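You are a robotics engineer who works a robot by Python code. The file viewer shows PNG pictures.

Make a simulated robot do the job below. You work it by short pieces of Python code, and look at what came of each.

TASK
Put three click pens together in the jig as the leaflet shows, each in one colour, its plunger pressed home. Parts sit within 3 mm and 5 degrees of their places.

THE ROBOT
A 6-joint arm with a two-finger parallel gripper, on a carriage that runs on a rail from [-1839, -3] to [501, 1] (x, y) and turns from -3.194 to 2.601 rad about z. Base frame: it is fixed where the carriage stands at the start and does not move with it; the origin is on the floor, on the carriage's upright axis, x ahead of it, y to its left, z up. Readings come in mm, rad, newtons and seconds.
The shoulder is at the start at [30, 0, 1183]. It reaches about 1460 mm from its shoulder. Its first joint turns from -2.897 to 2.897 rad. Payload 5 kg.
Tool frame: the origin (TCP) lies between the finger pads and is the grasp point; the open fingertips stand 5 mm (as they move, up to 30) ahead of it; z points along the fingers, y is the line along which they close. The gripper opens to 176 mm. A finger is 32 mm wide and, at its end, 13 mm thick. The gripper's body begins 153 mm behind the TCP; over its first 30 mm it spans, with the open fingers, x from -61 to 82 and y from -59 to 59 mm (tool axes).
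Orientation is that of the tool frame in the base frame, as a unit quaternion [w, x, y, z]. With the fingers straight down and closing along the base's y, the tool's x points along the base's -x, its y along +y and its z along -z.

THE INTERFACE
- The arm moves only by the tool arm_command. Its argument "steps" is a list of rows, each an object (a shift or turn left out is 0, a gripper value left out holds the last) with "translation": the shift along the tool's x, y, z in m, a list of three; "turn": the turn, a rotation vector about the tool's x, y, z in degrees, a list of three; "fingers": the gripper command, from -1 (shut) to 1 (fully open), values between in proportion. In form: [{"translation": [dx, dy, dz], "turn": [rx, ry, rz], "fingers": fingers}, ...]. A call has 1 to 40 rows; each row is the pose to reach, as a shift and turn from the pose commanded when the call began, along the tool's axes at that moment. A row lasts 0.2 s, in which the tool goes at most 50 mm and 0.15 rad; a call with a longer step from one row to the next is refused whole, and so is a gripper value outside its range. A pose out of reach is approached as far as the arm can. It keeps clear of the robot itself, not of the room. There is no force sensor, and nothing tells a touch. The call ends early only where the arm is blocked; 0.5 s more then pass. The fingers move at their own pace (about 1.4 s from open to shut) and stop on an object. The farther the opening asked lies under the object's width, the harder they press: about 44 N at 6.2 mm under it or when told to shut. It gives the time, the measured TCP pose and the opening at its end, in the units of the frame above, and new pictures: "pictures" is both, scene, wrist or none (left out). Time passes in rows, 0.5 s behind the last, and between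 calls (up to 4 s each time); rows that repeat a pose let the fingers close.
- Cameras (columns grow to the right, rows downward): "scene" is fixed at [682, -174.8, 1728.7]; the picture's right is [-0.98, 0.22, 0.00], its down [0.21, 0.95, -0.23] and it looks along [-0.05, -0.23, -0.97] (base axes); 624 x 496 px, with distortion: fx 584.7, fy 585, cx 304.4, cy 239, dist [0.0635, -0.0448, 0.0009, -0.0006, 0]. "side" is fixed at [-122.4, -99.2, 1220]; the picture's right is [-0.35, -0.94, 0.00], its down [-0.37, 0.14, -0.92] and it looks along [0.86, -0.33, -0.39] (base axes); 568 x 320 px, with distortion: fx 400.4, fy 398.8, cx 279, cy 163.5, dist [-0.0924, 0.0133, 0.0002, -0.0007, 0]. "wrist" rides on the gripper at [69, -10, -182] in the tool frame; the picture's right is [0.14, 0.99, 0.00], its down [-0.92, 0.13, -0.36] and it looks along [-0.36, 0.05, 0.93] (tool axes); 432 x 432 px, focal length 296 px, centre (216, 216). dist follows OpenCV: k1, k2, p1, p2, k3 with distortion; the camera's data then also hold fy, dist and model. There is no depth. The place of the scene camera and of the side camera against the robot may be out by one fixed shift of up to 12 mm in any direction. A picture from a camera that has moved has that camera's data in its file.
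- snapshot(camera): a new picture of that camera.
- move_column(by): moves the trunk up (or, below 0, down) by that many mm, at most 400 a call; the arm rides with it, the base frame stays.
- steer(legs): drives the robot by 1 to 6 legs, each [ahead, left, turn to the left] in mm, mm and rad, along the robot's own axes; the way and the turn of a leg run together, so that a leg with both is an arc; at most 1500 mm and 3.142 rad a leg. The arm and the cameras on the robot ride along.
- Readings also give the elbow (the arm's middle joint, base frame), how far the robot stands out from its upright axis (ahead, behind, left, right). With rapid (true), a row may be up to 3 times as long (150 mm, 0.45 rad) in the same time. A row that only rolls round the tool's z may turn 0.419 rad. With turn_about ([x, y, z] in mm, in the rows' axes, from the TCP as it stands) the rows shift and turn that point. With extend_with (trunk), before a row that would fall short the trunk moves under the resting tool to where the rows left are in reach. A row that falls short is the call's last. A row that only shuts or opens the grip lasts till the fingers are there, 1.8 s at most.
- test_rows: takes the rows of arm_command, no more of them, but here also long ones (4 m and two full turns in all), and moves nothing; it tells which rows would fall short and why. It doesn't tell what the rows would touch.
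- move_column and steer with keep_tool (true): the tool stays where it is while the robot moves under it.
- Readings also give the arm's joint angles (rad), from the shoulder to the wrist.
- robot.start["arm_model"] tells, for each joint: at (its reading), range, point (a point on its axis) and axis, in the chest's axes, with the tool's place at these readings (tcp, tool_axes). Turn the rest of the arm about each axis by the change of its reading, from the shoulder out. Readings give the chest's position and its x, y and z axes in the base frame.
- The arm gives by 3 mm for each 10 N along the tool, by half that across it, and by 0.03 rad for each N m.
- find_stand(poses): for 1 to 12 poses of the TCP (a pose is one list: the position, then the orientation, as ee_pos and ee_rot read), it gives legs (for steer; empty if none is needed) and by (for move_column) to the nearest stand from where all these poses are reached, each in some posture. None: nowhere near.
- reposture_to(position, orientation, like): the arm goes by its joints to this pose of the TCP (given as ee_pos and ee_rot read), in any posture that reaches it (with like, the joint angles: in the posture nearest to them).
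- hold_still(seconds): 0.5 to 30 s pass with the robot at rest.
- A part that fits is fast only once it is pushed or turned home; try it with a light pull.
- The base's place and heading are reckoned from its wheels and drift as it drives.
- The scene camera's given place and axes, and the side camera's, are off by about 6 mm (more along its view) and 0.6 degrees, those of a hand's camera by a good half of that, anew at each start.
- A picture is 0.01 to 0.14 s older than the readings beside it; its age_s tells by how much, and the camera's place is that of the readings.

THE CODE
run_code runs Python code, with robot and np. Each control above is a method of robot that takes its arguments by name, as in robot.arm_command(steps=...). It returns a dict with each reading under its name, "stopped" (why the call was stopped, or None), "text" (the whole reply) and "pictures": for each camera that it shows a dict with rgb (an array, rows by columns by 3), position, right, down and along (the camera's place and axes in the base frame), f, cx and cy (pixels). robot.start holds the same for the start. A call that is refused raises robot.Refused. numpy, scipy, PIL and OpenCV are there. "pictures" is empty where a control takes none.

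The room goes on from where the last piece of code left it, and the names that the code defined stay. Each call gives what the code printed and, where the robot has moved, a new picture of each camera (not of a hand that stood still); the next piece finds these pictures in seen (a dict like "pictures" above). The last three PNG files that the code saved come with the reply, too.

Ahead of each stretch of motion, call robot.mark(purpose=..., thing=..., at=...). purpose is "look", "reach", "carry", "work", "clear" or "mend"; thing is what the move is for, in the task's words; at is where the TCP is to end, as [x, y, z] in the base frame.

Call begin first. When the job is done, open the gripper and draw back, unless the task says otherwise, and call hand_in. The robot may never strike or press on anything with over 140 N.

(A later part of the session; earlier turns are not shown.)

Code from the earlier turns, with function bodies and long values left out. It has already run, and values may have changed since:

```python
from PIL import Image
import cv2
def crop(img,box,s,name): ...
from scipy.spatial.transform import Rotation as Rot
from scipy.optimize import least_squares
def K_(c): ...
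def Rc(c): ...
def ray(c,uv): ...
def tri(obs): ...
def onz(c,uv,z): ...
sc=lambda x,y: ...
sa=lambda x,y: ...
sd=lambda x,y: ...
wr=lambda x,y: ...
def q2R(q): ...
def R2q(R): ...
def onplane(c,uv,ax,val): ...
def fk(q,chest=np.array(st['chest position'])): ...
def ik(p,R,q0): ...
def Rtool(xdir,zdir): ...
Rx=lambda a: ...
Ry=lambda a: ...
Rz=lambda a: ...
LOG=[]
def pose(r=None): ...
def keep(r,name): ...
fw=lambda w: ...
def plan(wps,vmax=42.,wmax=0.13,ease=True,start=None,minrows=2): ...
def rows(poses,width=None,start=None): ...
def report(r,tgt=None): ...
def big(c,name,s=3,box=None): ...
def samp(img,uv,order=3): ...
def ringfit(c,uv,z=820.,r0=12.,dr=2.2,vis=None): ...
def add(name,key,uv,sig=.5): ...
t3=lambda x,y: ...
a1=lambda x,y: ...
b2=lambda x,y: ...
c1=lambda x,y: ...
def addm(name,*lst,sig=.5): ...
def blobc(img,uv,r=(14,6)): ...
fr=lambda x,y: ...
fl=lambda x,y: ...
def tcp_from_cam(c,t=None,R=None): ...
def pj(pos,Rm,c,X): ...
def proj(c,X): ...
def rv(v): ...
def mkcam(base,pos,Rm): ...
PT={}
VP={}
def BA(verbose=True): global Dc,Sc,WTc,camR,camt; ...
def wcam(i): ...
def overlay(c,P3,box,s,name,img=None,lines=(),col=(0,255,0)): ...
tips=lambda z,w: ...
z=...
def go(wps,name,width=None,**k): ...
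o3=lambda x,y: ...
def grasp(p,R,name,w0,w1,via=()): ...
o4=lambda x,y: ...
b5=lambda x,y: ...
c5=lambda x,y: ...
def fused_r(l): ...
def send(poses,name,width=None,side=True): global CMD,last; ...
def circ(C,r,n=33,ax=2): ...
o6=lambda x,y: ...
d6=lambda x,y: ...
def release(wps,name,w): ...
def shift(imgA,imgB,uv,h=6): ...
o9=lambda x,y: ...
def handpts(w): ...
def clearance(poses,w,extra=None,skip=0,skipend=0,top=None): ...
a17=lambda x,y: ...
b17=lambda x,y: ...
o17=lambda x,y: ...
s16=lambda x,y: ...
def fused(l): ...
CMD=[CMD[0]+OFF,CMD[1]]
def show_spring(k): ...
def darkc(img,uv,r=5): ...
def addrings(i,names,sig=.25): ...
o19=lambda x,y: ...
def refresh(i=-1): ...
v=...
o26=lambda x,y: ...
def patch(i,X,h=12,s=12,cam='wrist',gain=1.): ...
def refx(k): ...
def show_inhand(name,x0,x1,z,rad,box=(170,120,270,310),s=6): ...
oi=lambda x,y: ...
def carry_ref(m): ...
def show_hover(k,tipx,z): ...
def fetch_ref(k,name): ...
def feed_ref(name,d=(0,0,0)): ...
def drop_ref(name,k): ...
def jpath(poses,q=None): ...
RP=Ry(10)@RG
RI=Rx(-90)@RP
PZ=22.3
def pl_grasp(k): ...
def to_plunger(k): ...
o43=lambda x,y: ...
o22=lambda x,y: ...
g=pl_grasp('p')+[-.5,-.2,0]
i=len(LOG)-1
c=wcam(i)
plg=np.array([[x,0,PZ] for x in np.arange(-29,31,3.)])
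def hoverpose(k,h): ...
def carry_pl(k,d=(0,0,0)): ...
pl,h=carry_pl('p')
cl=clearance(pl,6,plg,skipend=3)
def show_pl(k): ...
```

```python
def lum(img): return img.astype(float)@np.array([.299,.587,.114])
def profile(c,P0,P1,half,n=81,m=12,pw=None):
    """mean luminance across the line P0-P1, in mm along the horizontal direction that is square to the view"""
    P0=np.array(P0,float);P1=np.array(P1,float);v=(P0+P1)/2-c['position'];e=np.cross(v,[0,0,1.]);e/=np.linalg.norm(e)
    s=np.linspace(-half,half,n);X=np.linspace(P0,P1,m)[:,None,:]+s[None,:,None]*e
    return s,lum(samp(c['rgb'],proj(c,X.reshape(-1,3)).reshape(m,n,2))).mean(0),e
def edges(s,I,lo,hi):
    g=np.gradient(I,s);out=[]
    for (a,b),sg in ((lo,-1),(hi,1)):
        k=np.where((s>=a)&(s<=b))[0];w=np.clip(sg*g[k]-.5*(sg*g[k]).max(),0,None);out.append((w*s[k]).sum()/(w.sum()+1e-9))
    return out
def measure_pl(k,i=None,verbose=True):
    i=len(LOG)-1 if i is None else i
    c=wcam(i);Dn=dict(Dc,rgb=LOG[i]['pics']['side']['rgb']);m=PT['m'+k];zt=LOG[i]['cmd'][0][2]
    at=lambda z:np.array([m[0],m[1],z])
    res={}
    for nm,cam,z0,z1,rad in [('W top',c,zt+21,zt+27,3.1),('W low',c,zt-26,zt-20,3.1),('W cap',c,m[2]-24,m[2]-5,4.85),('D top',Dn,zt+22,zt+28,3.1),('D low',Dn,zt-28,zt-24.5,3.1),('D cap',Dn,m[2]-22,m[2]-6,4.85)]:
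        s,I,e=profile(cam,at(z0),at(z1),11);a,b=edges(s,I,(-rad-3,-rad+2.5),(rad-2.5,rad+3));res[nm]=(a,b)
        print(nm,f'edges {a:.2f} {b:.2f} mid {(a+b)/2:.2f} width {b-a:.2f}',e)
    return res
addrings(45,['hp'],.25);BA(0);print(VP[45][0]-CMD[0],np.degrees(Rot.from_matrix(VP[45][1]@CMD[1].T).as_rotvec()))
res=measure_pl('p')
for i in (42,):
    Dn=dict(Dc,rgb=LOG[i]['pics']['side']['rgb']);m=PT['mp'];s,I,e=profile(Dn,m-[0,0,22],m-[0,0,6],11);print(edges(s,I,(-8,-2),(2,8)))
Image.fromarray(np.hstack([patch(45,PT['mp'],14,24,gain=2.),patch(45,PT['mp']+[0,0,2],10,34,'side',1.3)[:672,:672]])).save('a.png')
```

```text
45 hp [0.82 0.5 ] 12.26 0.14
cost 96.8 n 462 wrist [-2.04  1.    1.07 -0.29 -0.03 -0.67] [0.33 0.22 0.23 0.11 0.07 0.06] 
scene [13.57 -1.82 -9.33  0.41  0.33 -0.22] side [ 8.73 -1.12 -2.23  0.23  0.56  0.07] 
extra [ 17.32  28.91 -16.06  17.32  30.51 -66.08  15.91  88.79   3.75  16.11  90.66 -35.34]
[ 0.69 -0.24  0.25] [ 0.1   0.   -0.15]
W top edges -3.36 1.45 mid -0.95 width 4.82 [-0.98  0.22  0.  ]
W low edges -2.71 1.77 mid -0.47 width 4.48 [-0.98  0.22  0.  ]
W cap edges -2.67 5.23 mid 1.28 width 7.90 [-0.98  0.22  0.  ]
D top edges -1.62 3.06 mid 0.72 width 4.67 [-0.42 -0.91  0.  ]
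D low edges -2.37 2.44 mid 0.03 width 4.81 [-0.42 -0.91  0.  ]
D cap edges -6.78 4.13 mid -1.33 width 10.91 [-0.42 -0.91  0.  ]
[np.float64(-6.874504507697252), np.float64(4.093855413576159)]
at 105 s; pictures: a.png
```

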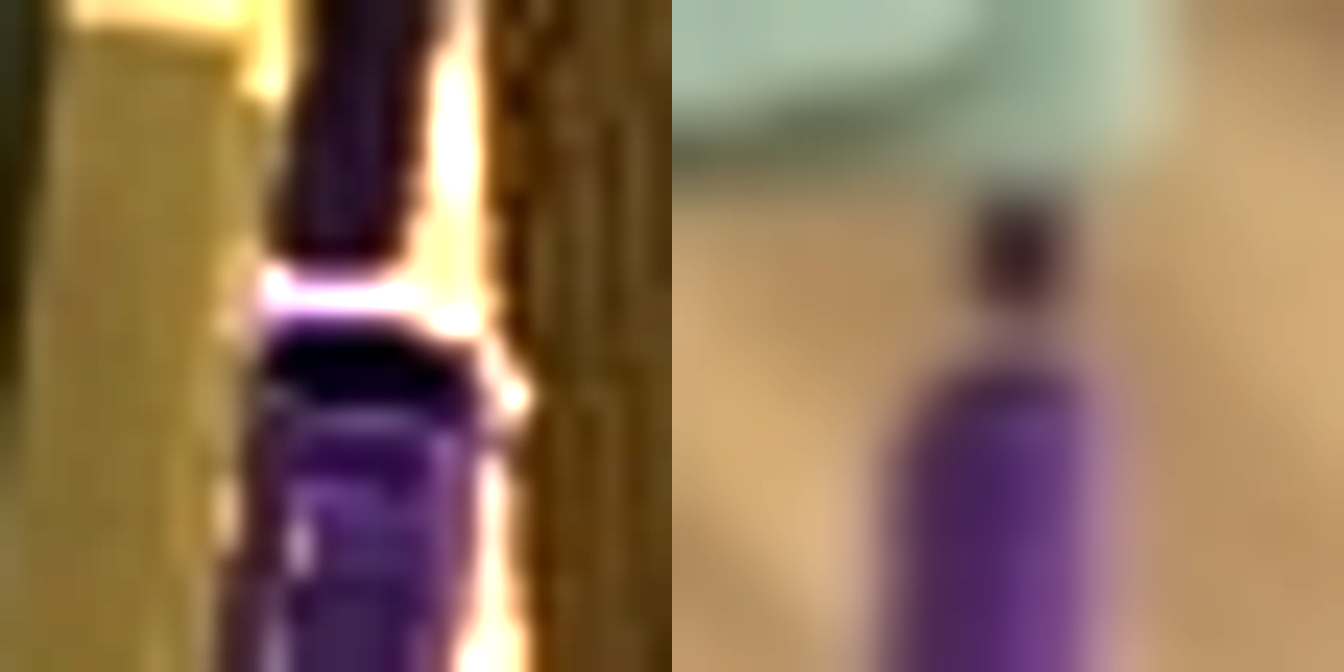

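```python
def mouthfit(c,m,r=3.4):
    """dark-hole centre on the mouth's plane"""
    C=m.copy()
    for it in range(3):
        g=np.linspace(-4.6,4.6,47);U,V=np.meshgrid(g,g);X=C+np.stack([U,V,0*U],-1);I=samp(c['rgb'],proj(c,X.reshape(-1,3)).reshape(47,47,2)).max(-1)
        k=U**2+V**2<=4.6**2;lo=I[k].min();hi=np.percentile(I[k],80);w=np.clip((hi*.6+lo*.4-I)/(hi-lo)*4,0,1)*k
        C=C+np.array([(w*U).sum(),(w*V).sum(),0])/w.sum()
    return C
for i in (16,31,34,36,37,38,39,43,44):
    Sn=dict(Sc,rgb=LOG[i]['pics']['scene']['rgb']);print(i,{k:(mouthfit(Sn,PT['m'+k])-PT['m'+k])[:2] for k in 'pkr'})
addrings(42,['hp','hr'],.3);addrings(41,['hp','hr'],.3);BA(0)
for i,k in ((19,'p'),(23,'p'),(41,'r'),(42,'p'),(42,'r'),(45,'p')): print(i,k,mouthfit(wcam(i),PT['m'+k])-PT['m'+k])
import matplotlib;matplotlib.use('Agg');import matplotlib.pyplot as plt
c=wcam(45);m=PT['mp']
v=m-c['position'];e=np.cross(v,[0,0,1.]);e/=np.linalg.norm(e)
s=np.linspace(-12,12,241);z=np.linspace(975,800,876);X=np.stack([m[0]+0*z,m[1]+0*z,z],-1)[:,None,:]+s[None,:,None]*e
I=np.clip(samp(c['rgb'],proj(c,X.reshape(-1,3)).reshape(len(z),len(s),2))*1.6,0,255).astype(np.uint8)
plt.figure(figsize=(9,12));plt.imshow(I,extent=(-12,12,800,975),aspect='auto');plt.xticks(range(-12,13,1));plt.grid(alpha=.35,axis='x');plt.tight_layout();plt.savefig('a.png');plt.close()
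```

```text
16 {'p': array([0.28, 0.12]), 'k': array([0.18, 0.33]), 'r': array([0.02, 0.16])}
31 {'p': array([-0.44,  0.24]), 'k': array([0.1 , 0.28]), 'r': array([0.09, 0.48])}
34 {'p': array([-0.24,  0.24]), 'k': array([0.04, 0.26]), 'r': array([-1.58,  0.61])}
36 {'p': array([-0.25,  0.24]), 'k': array([3.42, 0.21]), 'r': array([0.34, 0.49])}
37 {'p': array([-0.27,  0.25]), 'k': array([-5.35,  0.03]), 'r': array([0.38, 0.6 ])}
38 {'p': array([-0.24,  0.25]), 'k': array([-3.4 ,  0.35]), 'r': array([0.33, 0.5 ])}
39 {'p': array([-0.39,  0.32]), 'k': array([0.22, 0.38]), 'r': array([0.41, 0.61])}
43 {'p': array([-0.15,  0.12]), 'k': array([0.3 , 0.35]), 'r': array([0.4, 0.6])}
44 {'p': array([-0.51,  0.08]), 'k': array([0.31, 0.37]), 'r': array([0.39, 0.61])}
42 hp [ 0.78 -0.81] 12.29 0.13
42 hr [ 0.79 -0.76] 12.31 0.24
41 hp [-0.27 -0.48] 12.3 0.15
41 hr [-0.54 -0.4 ] 12.3 0.34
cost 99.5 n 470 wrist [-2.02  0.99  0.99 -0.28 -0.02 -0.66] [0.31 0.22 0.22 0.11 0.07 0.06] 
scene [13.56 -1.87 -9.18  0.41  0.32 -0.21] side [ 8.68 -1.17 -2.13  0.23  0.57  0.07] 
extra [ 17.3   28.93 -16.03  17.3   30.52 -66.09  15.91  88.8    3.69  16.11  90.67 -35.41]
19 p [-0.1 -0.   0. ]
23 p [ 0.12 -0.08  0.  ]
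41 r [0.39 0.17 0.  ]
42 p [-0.23  0.04  0.  ]
42 r [ 0.15 -0.05  0.  ]
45 p [-0.49  1.36  0.  ]
Traceback (most recent call last):
  File "code62", line 14, in <module>
    import matplotlib;matplotlib.use('Agg');import matplotlib.pyplot as plt
    ^^^^^^^^^^^^^^^^^
ModuleNotFoundError: No module named 'matplotlib'
at 105 s; pictures: none, as the robot has not moved
```

```python
def nudge(d,rot=(0,0,0),tipx=-28.8):
    p,R=CMD;t=p+R@[tipx,0,PZ];R2=Rot.from_rotvec(np.radians(rot)).as_matrix()@R
    return t+np.array(d,float)-R2@[tipx,0,PZ],R2
def straight(i,k,name='a.png',gain=1.6):
    c=wcam(i);m=PT['m'+k];v=m-c['position'];e=np.cross(v,[0,0,1.]);e/=np.linalg.norm(e)
    out=[]
    for cam in (c,dict(Dc,rgb=LOG[i]['pics']['side']['rgb'])):
        v=m-cam['position'];e=np.cross(v,[0,0,1.]);e/=np.linalg.norm(e)
        s=np.linspace(-10,10,601);z=np.linspace(975,865,1101);X=np.stack([m[0]+0*z,m[1]+0*z,z],-1)[:,None,:]+s[None,:,None]*e
        I=np.clip(samp(cam['rgb'],proj(cam,X.reshape(-1,3)).reshape(len(z),len(s),2))*(gain if cam is c else 1.2),0,255).astype(np.uint8).copy()
        for a in (-5,-3,0,3,5): I[::4,int(300+30*a)]=(0,255,0)
        for zz in range(870,975,10): cv2.putText(I,str(zz),(0,int((975-zz)*10)),0,.5,(255,255,0),1);I[int((975-zz)*10),30:70]=(255,255,0)
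        out.append(I)
    Image.fromarray(np.hstack(out)).save(name)
straight(45,'p','b.png')
T=nudge((-1.0,.45,-1.5),(-.5,0,0))
r=send([T,T],'purple plunger lined up')
i=len(LOG)-1;addrings(i,['hp'],.25);BA(0);print(VP[i][0]-CMD[0]);res=measure_pl('p');straight(i,'p')
```

```text
[46] purple plunger lined up t=105.6 p=[ 520.59 -373.48  939.07] w=5.4 stop=None q=[ 0.08  1.15  0.    2.21 -1.48  1.55  0.22] chest=1183.3
     err=[ 1.11 -1.21 -0.29] rot=[ 0.21  0.12 -0.09]
46 hp [0.71 0.53] 12.26 0.15
cost 100.7 n 472 wrist [-2.03  0.98  1.01 -0.28 -0.03 -0.67] [0.31 0.22 0.22 0.11 0.07 0.06] 
scene [13.59 -1.86 -9.15  0.41  0.32 -0.22] side [ 8.63 -1.08 -2.16  0.23  0.56  0.07] 
extra [ 17.27  28.94 -15.96  17.26  30.55 -66.    15.91  88.8    3.68  16.11  90.66 -35.41]
[ 0.64 -0.49  0.11]
W top edges -2.30 2.53 mid 0.12 width 4.83 [-0.98  0.21  0.  ]
W low edges -1.66 2.81 mid 0.57 width 4.47 [-0.98  0.21  0.  ]
W cap edges -7.70 5.25 mid -1.23 width 12.95 [-0.98  0.21  0.  ]
D top edges -1.61 3.07 mid 0.73 width 4.68 [-0.42 -0.91  0.  ]
D low edges -2.03 2.89 mid 0.43 width 4.92 [-0.42 -0.91  0.  ]
D cap edges -6.81 4.09 mid -1.36 width 10.90 [-0.42 -0.91  0.  ]
at 106 s; pictures: scene, wrist, side, b.png, a.png
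```

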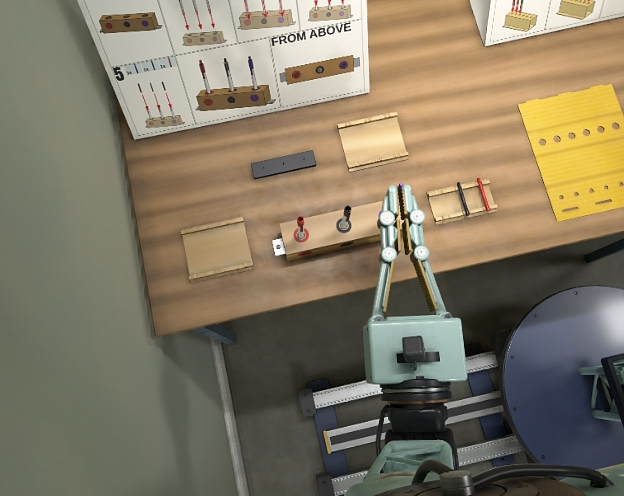

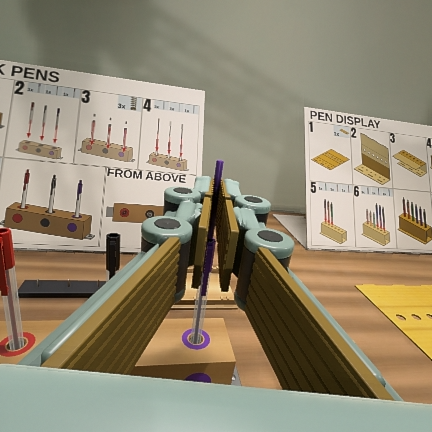

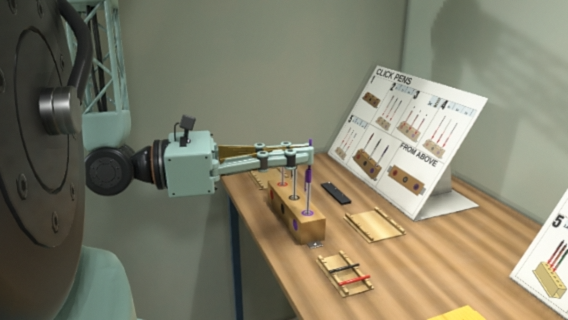

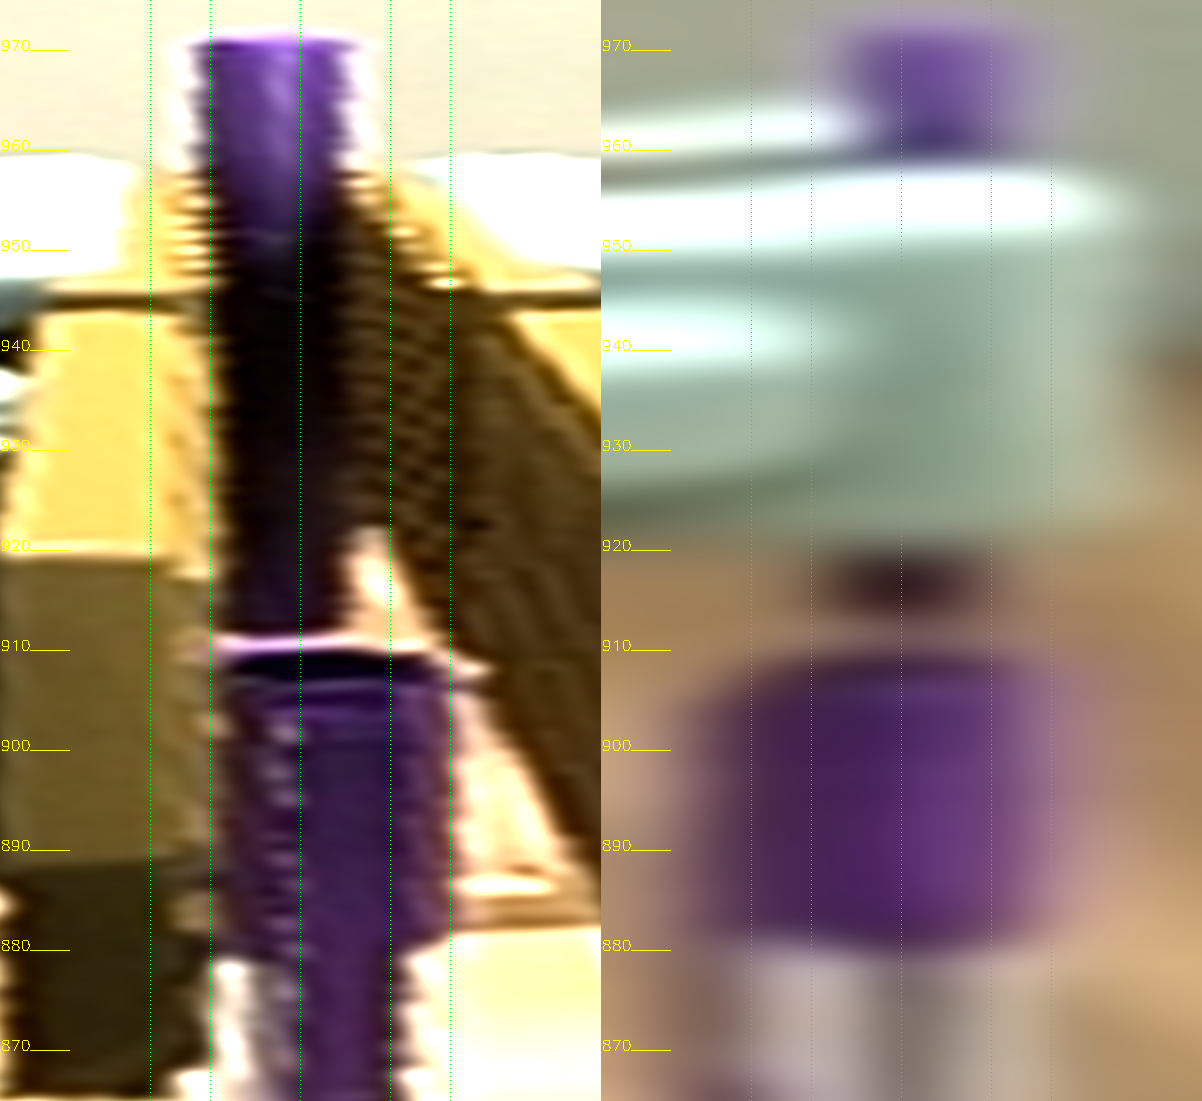

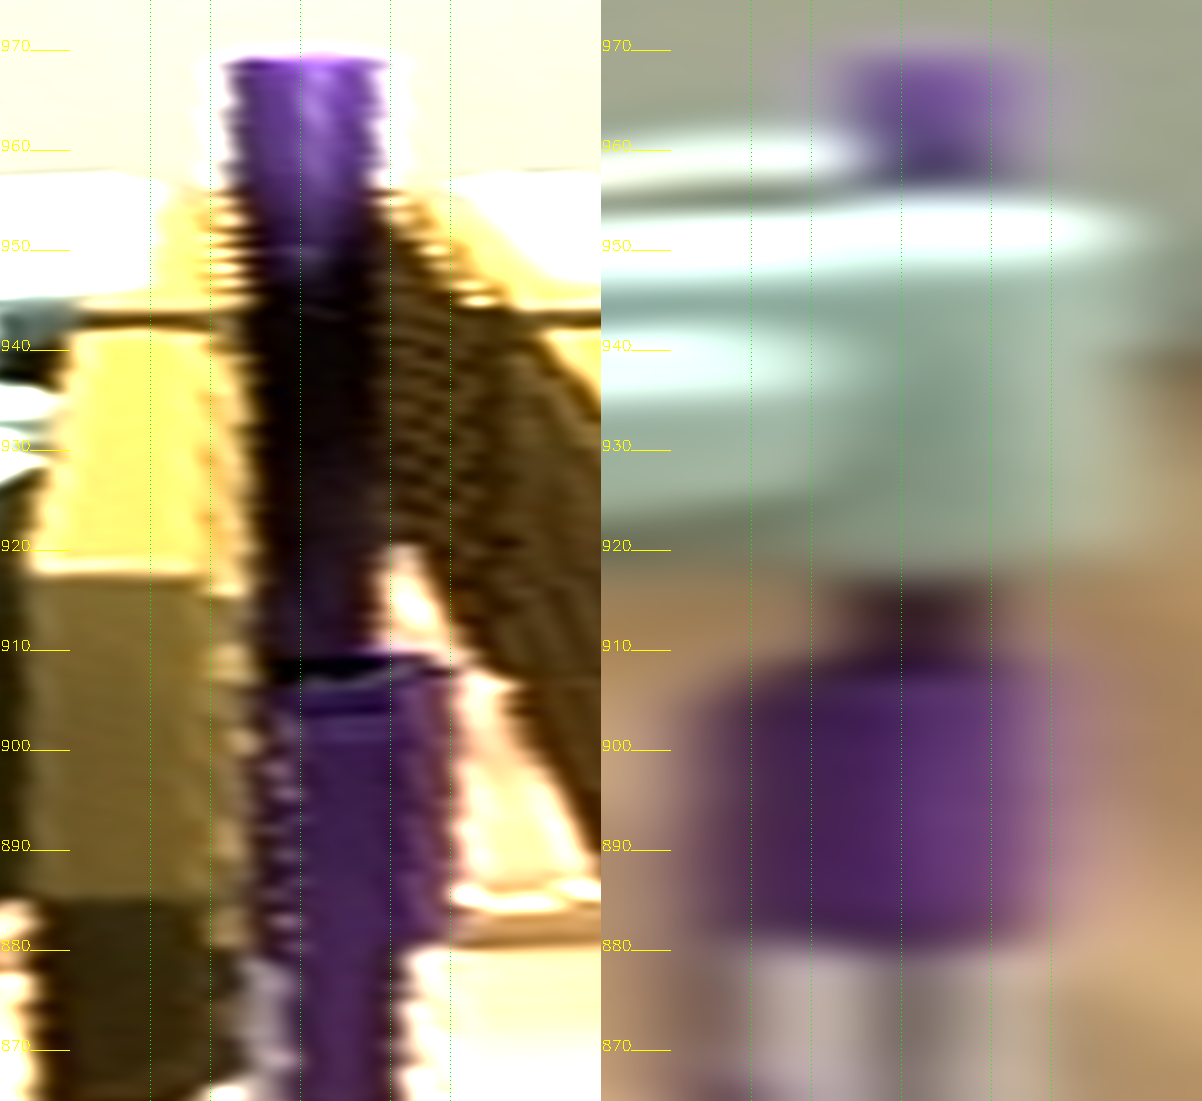

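```python
p,R=CMD
r=go([(p+[.05,.25,-4],R),(p+[.1,.3,-12],R)],'purple plunger in mouth',vmax=5)
i=len(LOG)-1;addrings(i,['hp'],.25);BA(0);print(VP[i][0]-CMD[0]);straight(i,'p')
```

```text
[47] purple plunger in mouth t=106.7 p=[ 520.94 -372.05  927.69] w=5.4 stop=None q=[ 0.08  1.17  0.    2.2  -1.48  1.55  0.23] chest=1183.3
     err=[ 1.36 -0.08  0.33] rot=[ 0.12  0.15 -0.16]
47 hp [-0.22  0.54] 12.21 0.15
cost 101.1 n 474 wrist [-2.03  0.98  1.04 -0.28 -0.03 -0.67] [0.31 0.22 0.22 0.11 0.07 0.06] 
scene [13.6  -1.87 -9.21  0.42  0.32 -0.22] side [ 8.66 -1.08 -2.2   0.23  0.56  0.06] 
extra [ 17.26  28.95 -15.88  17.24  30.55 -65.93  15.91  88.79   3.71  16.11  90.66 -35.38]
[ 0.15 -0.2   0.3 ]
at 107 s; pictures: scene, wrist, side, a.png
```

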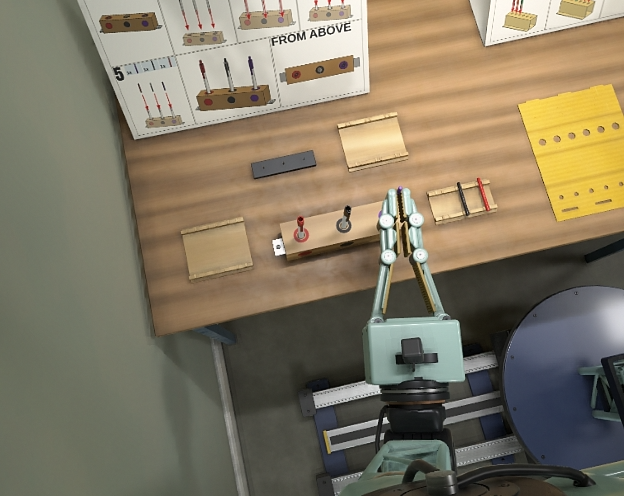

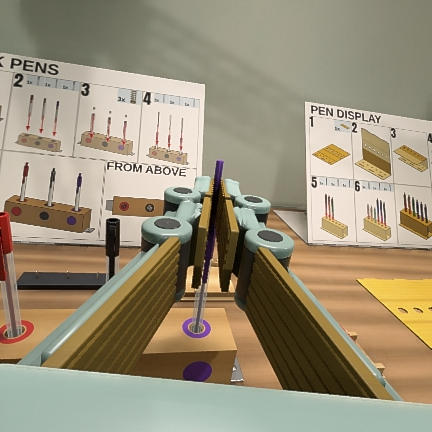

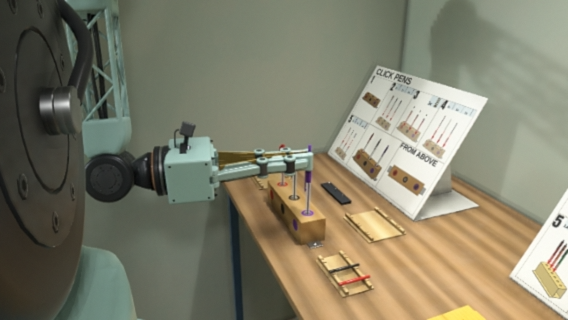

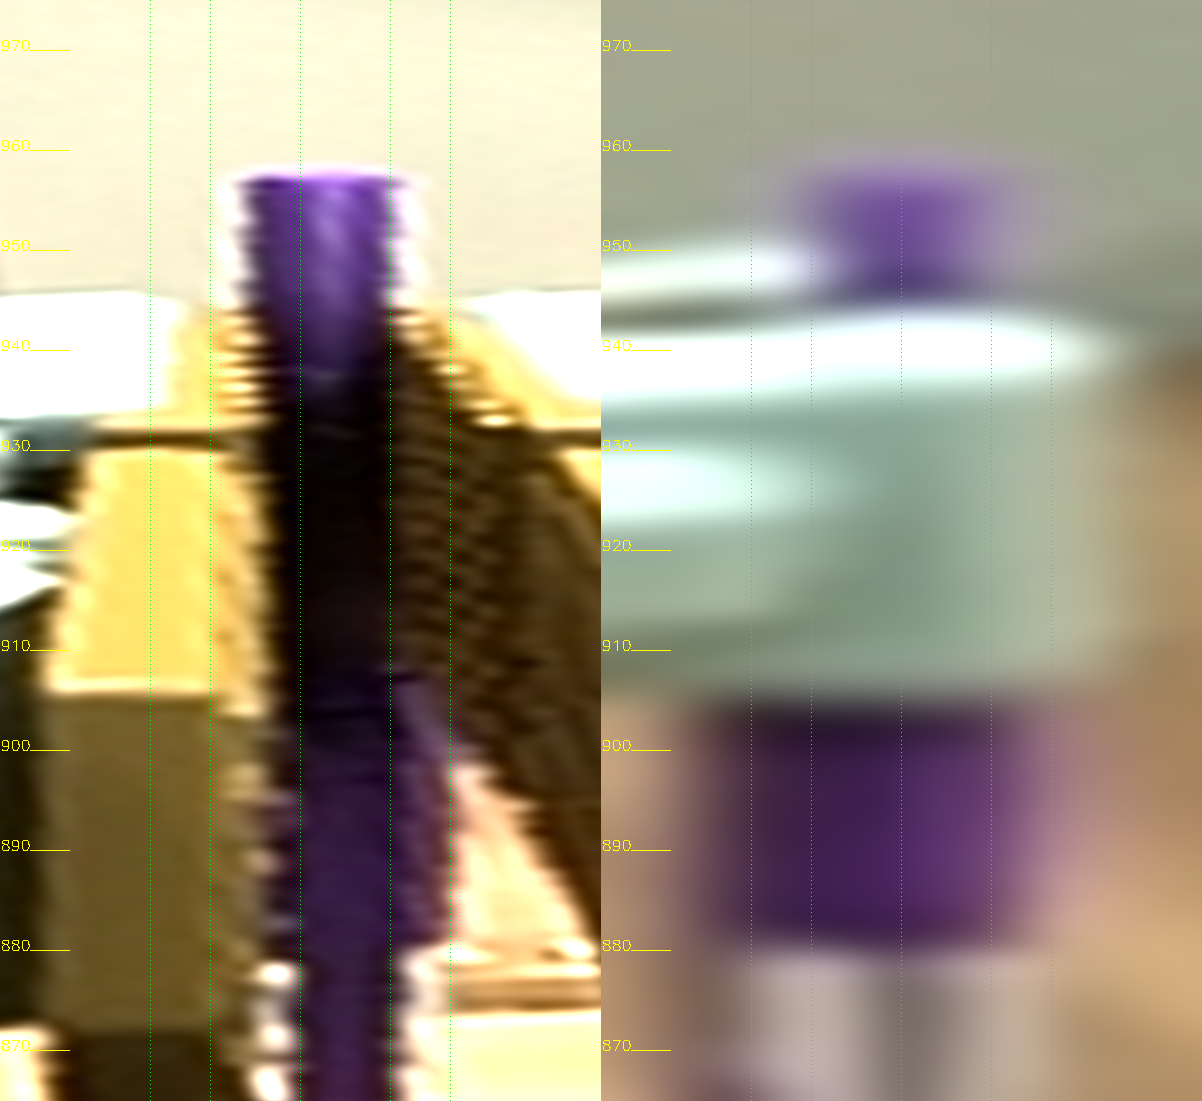

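```python
p,R=CMD
robot.mark(purpose='clear',thing='purple plunger',at=(p+[0,0,22]).tolist())
r=release([(p+[0,0,22],R)],'purple plunger let go',16)
i=len(LOG)-1;straight(i,'p')
big(r['pictures']['wrist'],'b.png',6,(150,170,290,350))
```

```text
[48] purple plunger let go t=107.9 p=[ 519.58 -372.12  950.64] w=15.7 stop=None q=[ 0.08  1.13  0.    2.23 -1.48  1.55  0.21] chest=1183.3
     err=[ 0.   -0.14  1.28] rot=[ 0.48  0.16 -0.07]
at 108 s; pictures: scene, wrist, side, a.png, b.png
```

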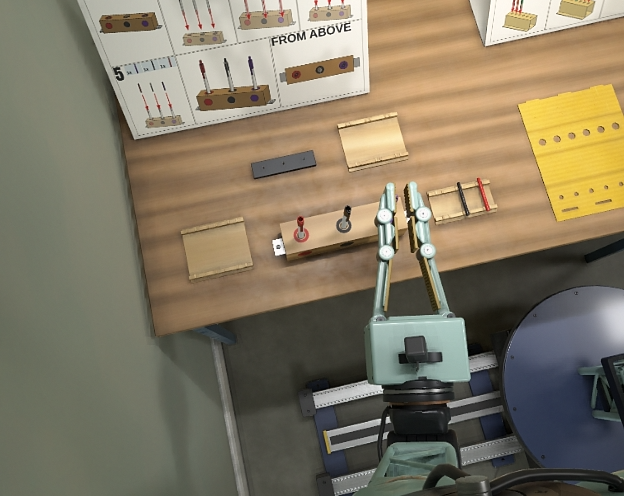

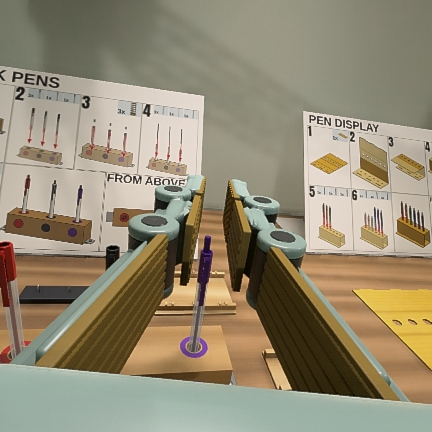

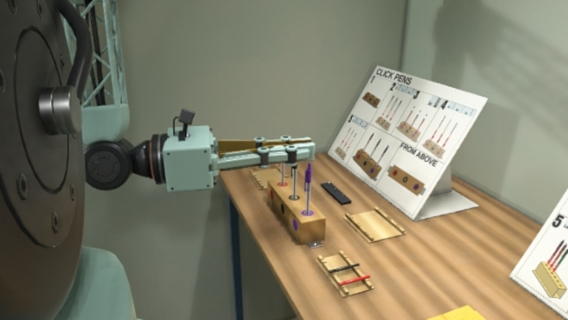

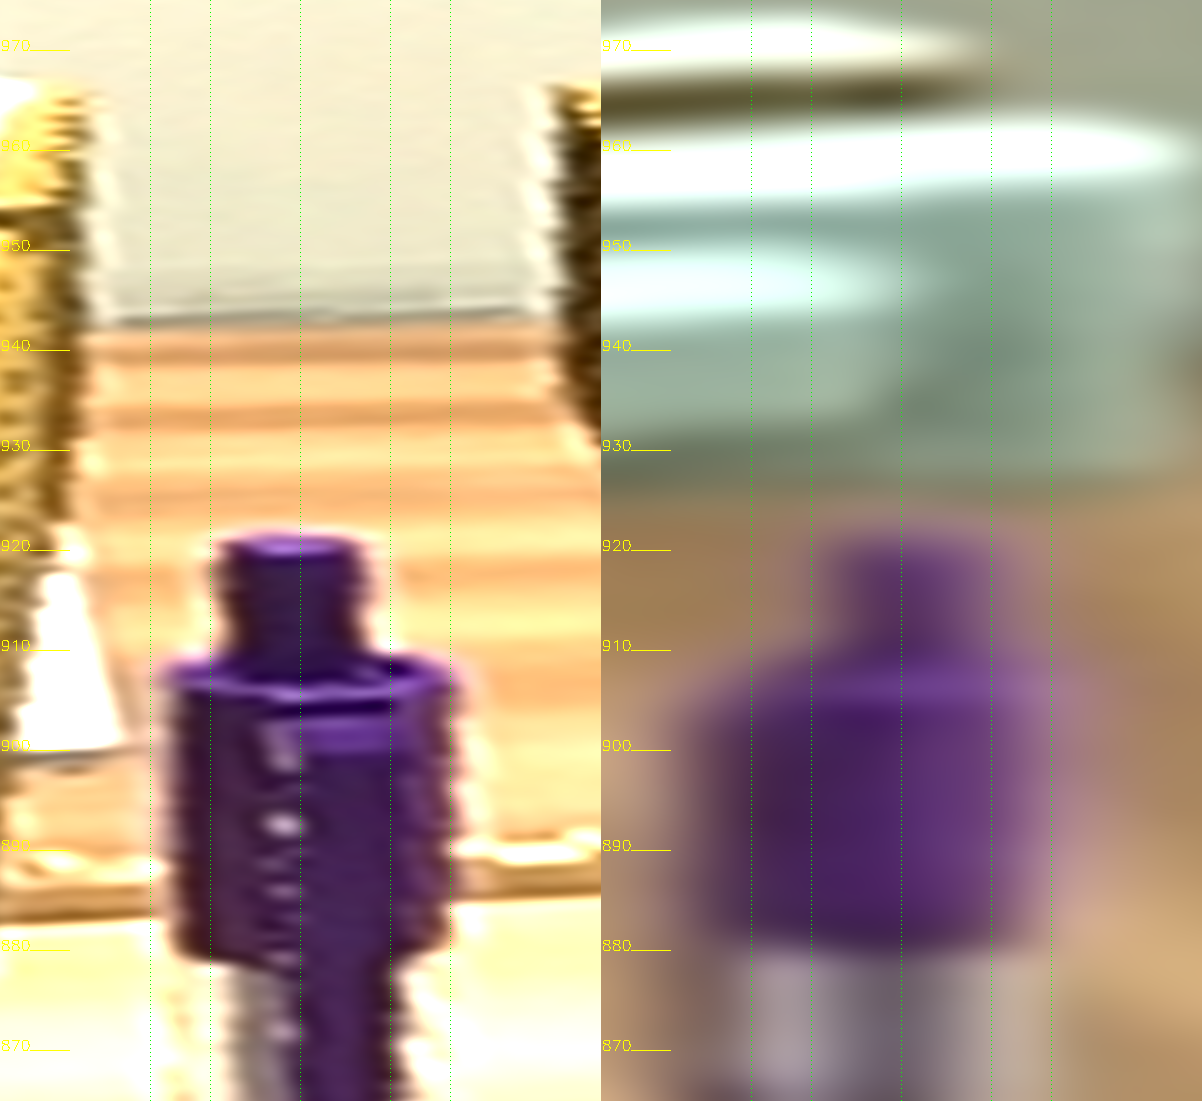

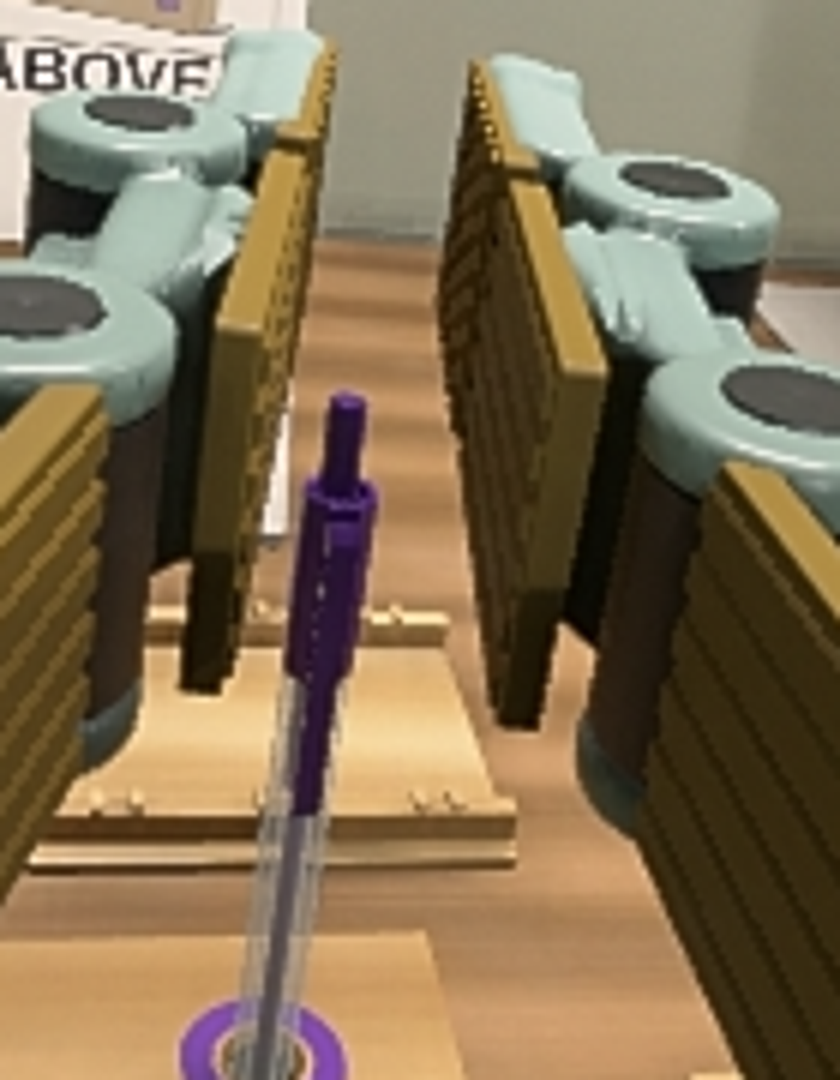

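```python
def presspose(k,z,m=None): 
    m=PT['m'+k] if m is None else m
    p=m-RI@[0,0,17.];p[2]=z;return (p,RI)
robot.mark(purpose='work',thing='purple plunger',at=presspose('p',930.5)[0].tolist())
pl=[presspose('p',z) for z in (946,941,937.5,935,932.5,930.5)]
r=send(pl,'press purple plunger',0.);LOG[-1]['contact']=True
def truepose(i,names):
    """TCP shift from the command, from the rings alone (turn taken from the readings)"""
    l=LOG[i];c=wcam(i);U=[ringfit(c,proj(c,PT[n]),z=PT[n][2])[0] for n in names];R=fused_r(l)[1]
    def f(d):
        cc=mkcam(c,l['cmd'][0]+d+R@camt,camR@R.T)
        return np.r_[np.ravel([proj(cc,PT[n])-u for n,u in zip(names,U)])/.2,d[:2]/.5]
    return least_squares(f,np.zeros(3)).x
i=len(LOG)-1;print('true-cmd',truepose(i,['hp']));straight(i,'p')
big(r['pictures']['side'],'b.png',12,(270,125,350,205))
```

```text
[49] press purple plunger t=109.6 p=[ 518.58 -378.5   930.27] w=0.0 stop=None q=[ 0.09  1.17  0.    2.21 -1.49  1.55  0.23] chest=1183.3
     err=[-0.93 -0.37 -0.23] rot=[-0.1   0.12 -0.17]
true-cmd [ 0.02 -0.    0.6 ]
at 110 s; pictures: scene, wrist, side, a.png, b.png
```

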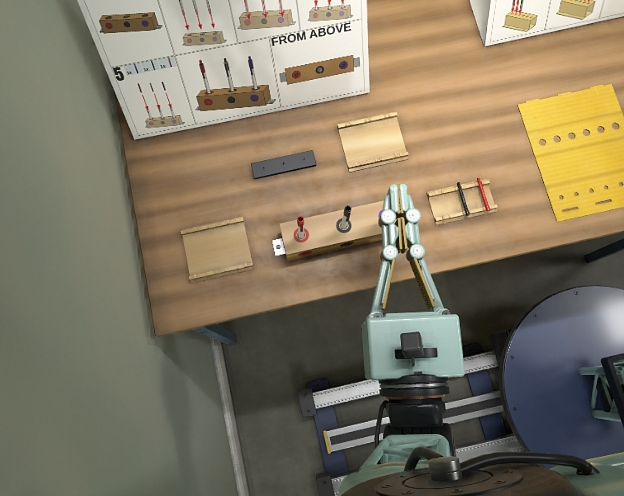

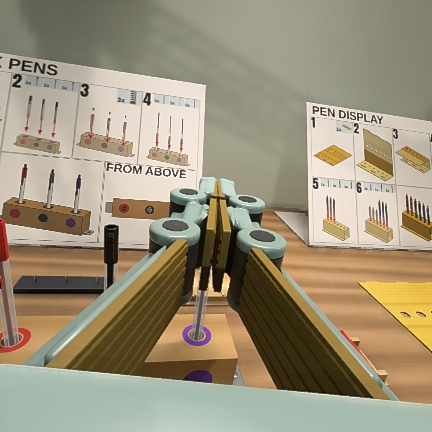

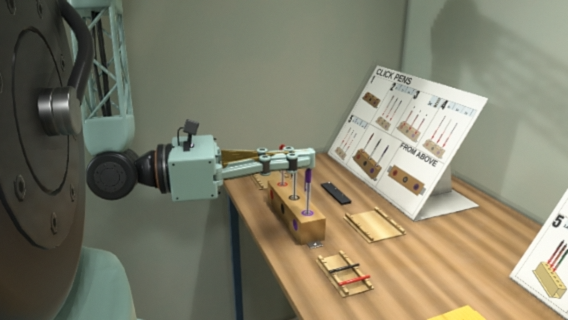

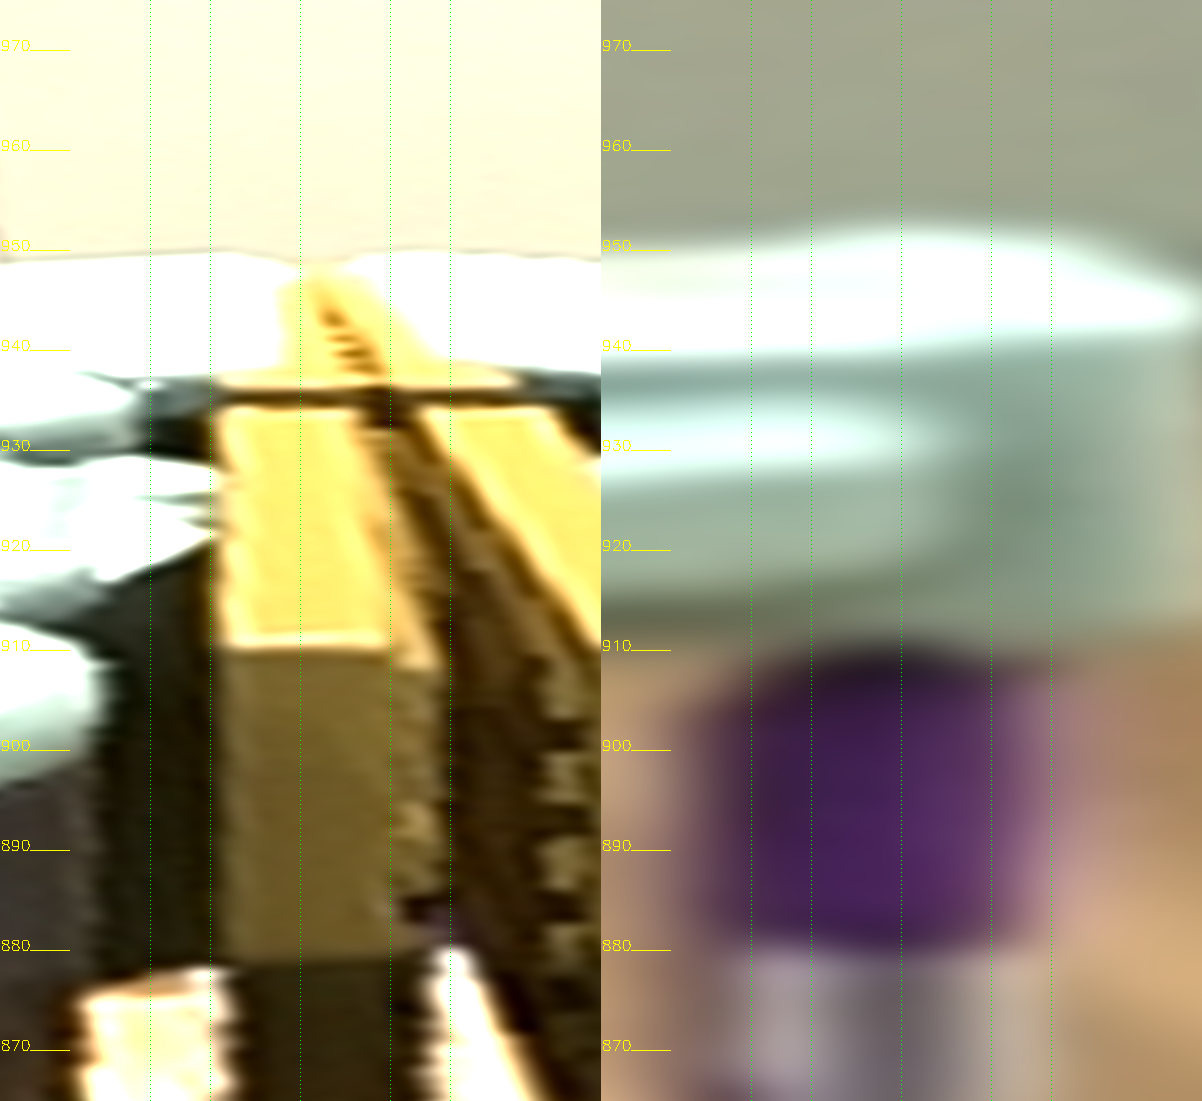

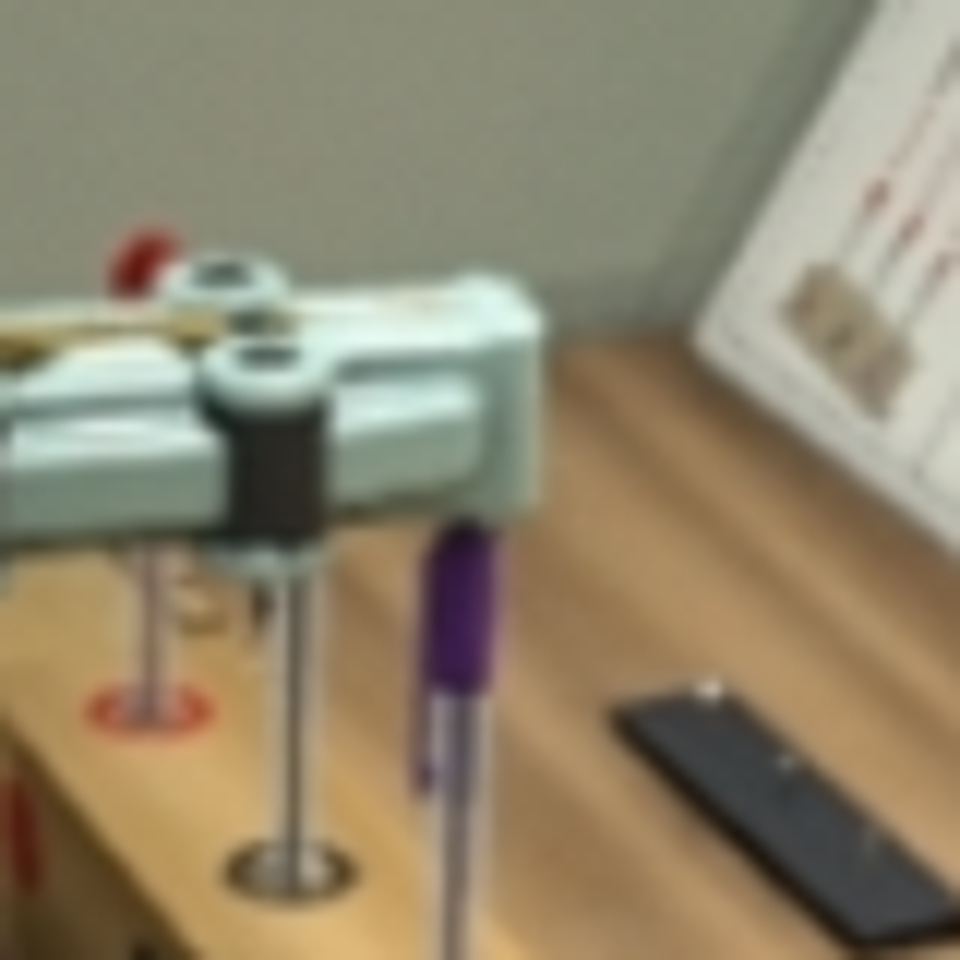

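```python
pl=[presspose('p',z) for z in (928.5,926.8,925.5)]
r=send(pl,'press purple plunger home',0.);LOG[-1]['contact']=True
i=len(LOG)-1;print('true-cmd',truepose(i,['hp']));straight(i,'p')
big(r['pictures']['side'],'b.png',12,(270,125,350,205))
```

```text
[50] press purple plunger home t=110.4 p=[ 519.54 -378.66  927.55] w=0.0 stop=None q=[ 0.09  1.17  0.    2.2  -1.49  1.55  0.23] chest=1183.4
     err=[ 0.04 -0.52  2.05] rot=[-0.26  0.16 -0.07]
true-cmd [ 0.13 -0.03  1.34]
at 110 s; pictures: scene, wrist, side, a.png, b.png
```

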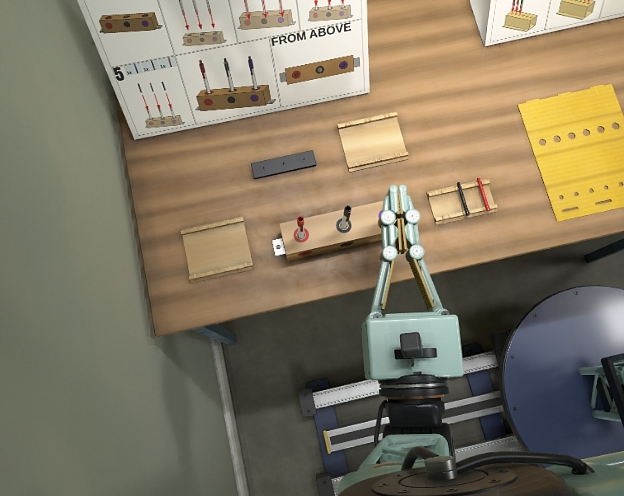

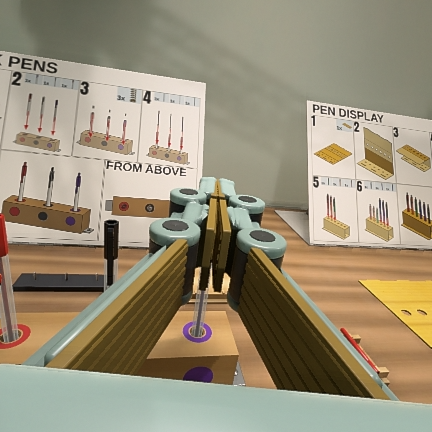

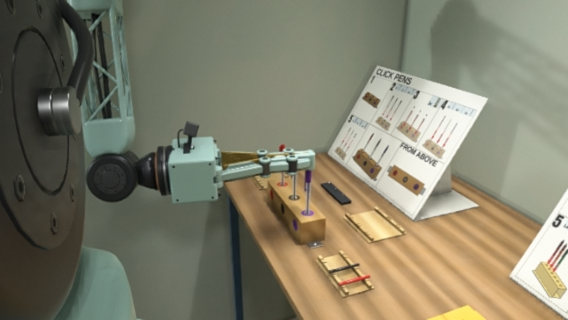

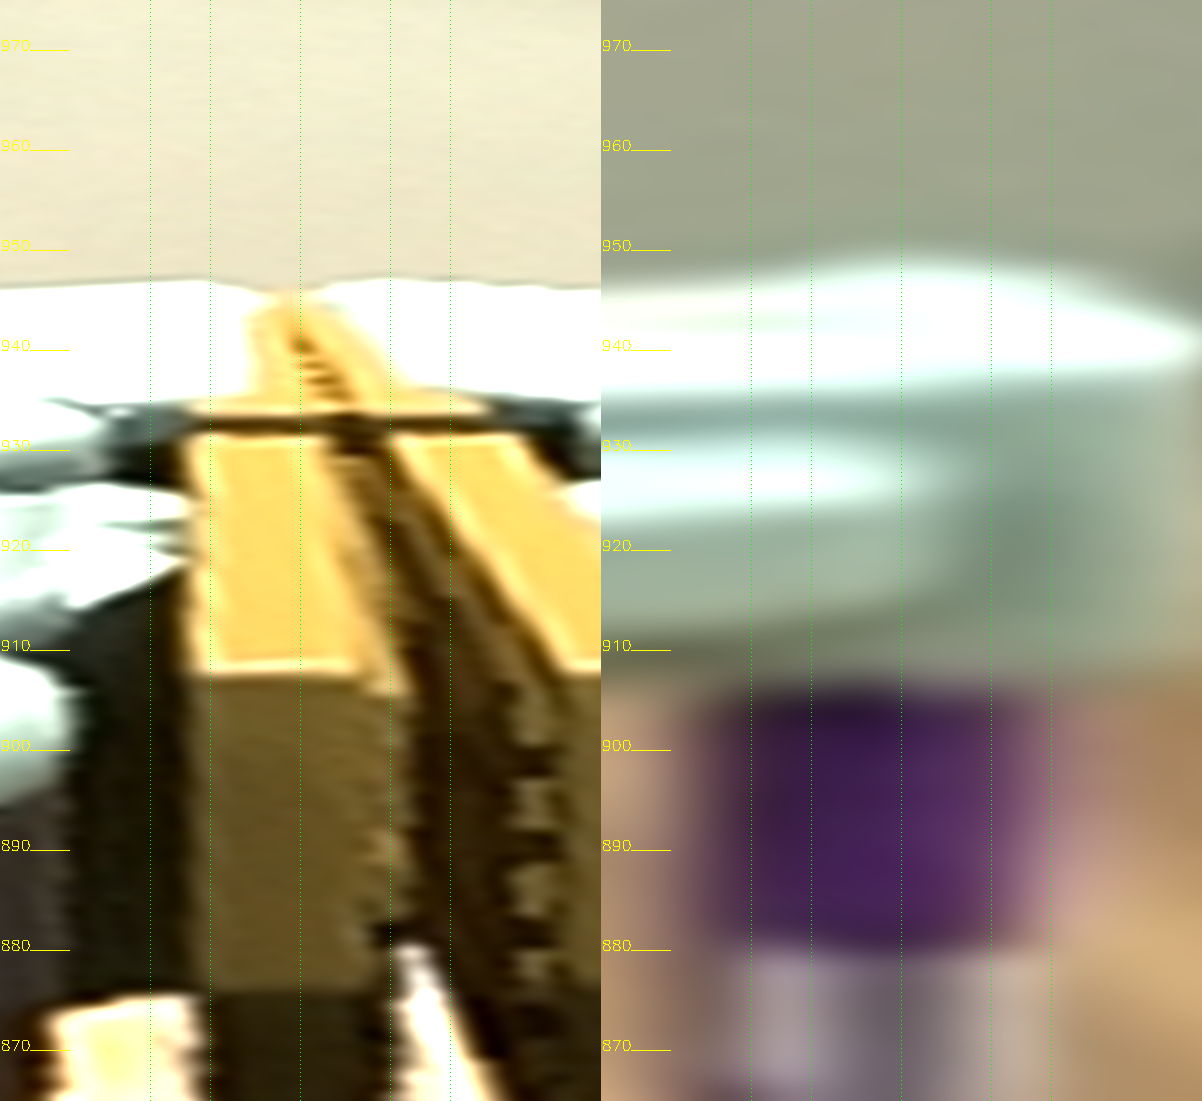

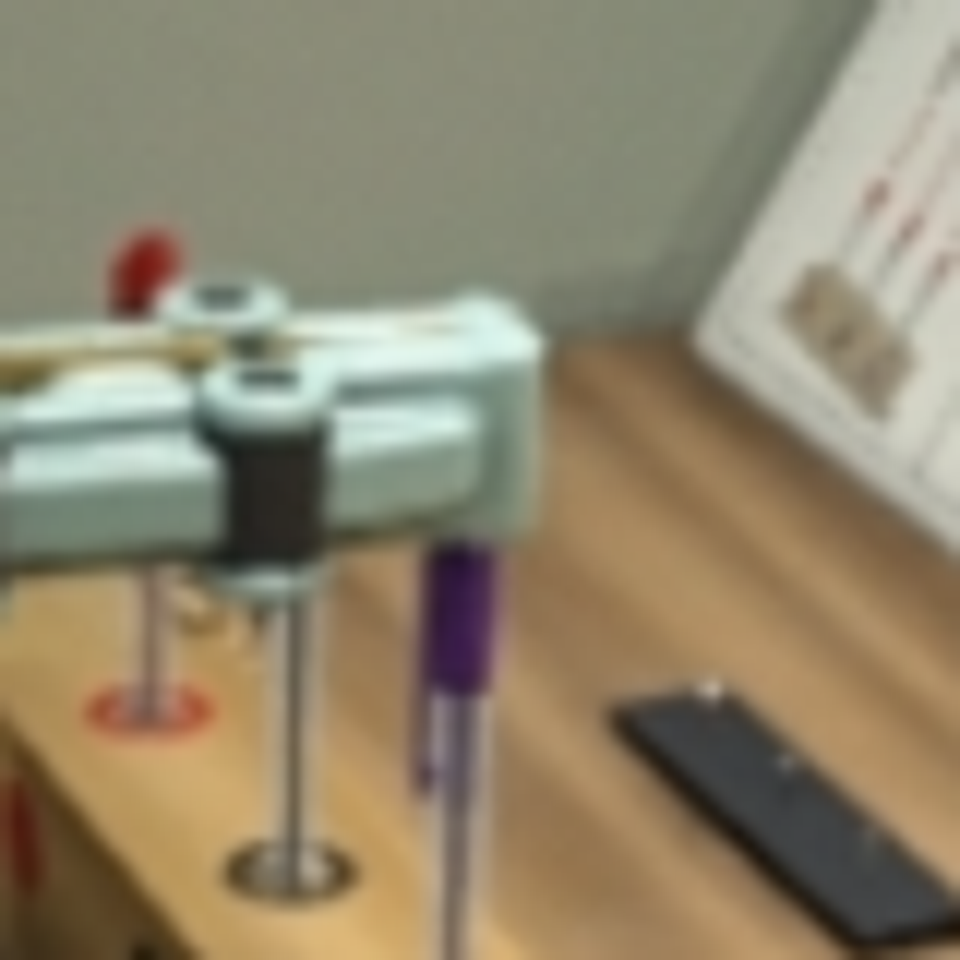

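```python
def handdrop(i,j):
    p=LOG[i]['p']+LOG[i]['R']@[0,12,-16];u=proj(Dc,p)
    d,cc=shift(LOG[i]['pics']['side']['rgb'],LOG[j]['pics']['side']['rgb'],u,7);k=proj(Dc,p-[0,0,1])-u;return d[1]/k[1],cc
print('49->50',handdrop(49,50))
pl=[presspose('p',z) for z in (924.2,923.)]
r=send(pl,'press purple plunger firm',0.);LOG[-1]['contact']=True
i=len(LOG)-1;print('true-cmd',truepose(i,['hp']),'drop',handdrop(50,i))
```

```text
49->50 (np.float64(3.661505529325878), 1.0)
[51] press purple plunger firm t=111.1 p=[ 519.08 -378.16  927.48] w=0.0 stop=None q=[ 0.09  1.18  0.    2.2  -1.48  1.56  0.23] chest=1183.4
     err=[-0.43 -0.02  4.48] rot=[-0.73  0.21 -0.16]
true-cmd [-0.08  0.02  3.54] drop (np.float64(0.2916429285022667), 1.0)
at 111 s; pictures: scene, wrist, side
```

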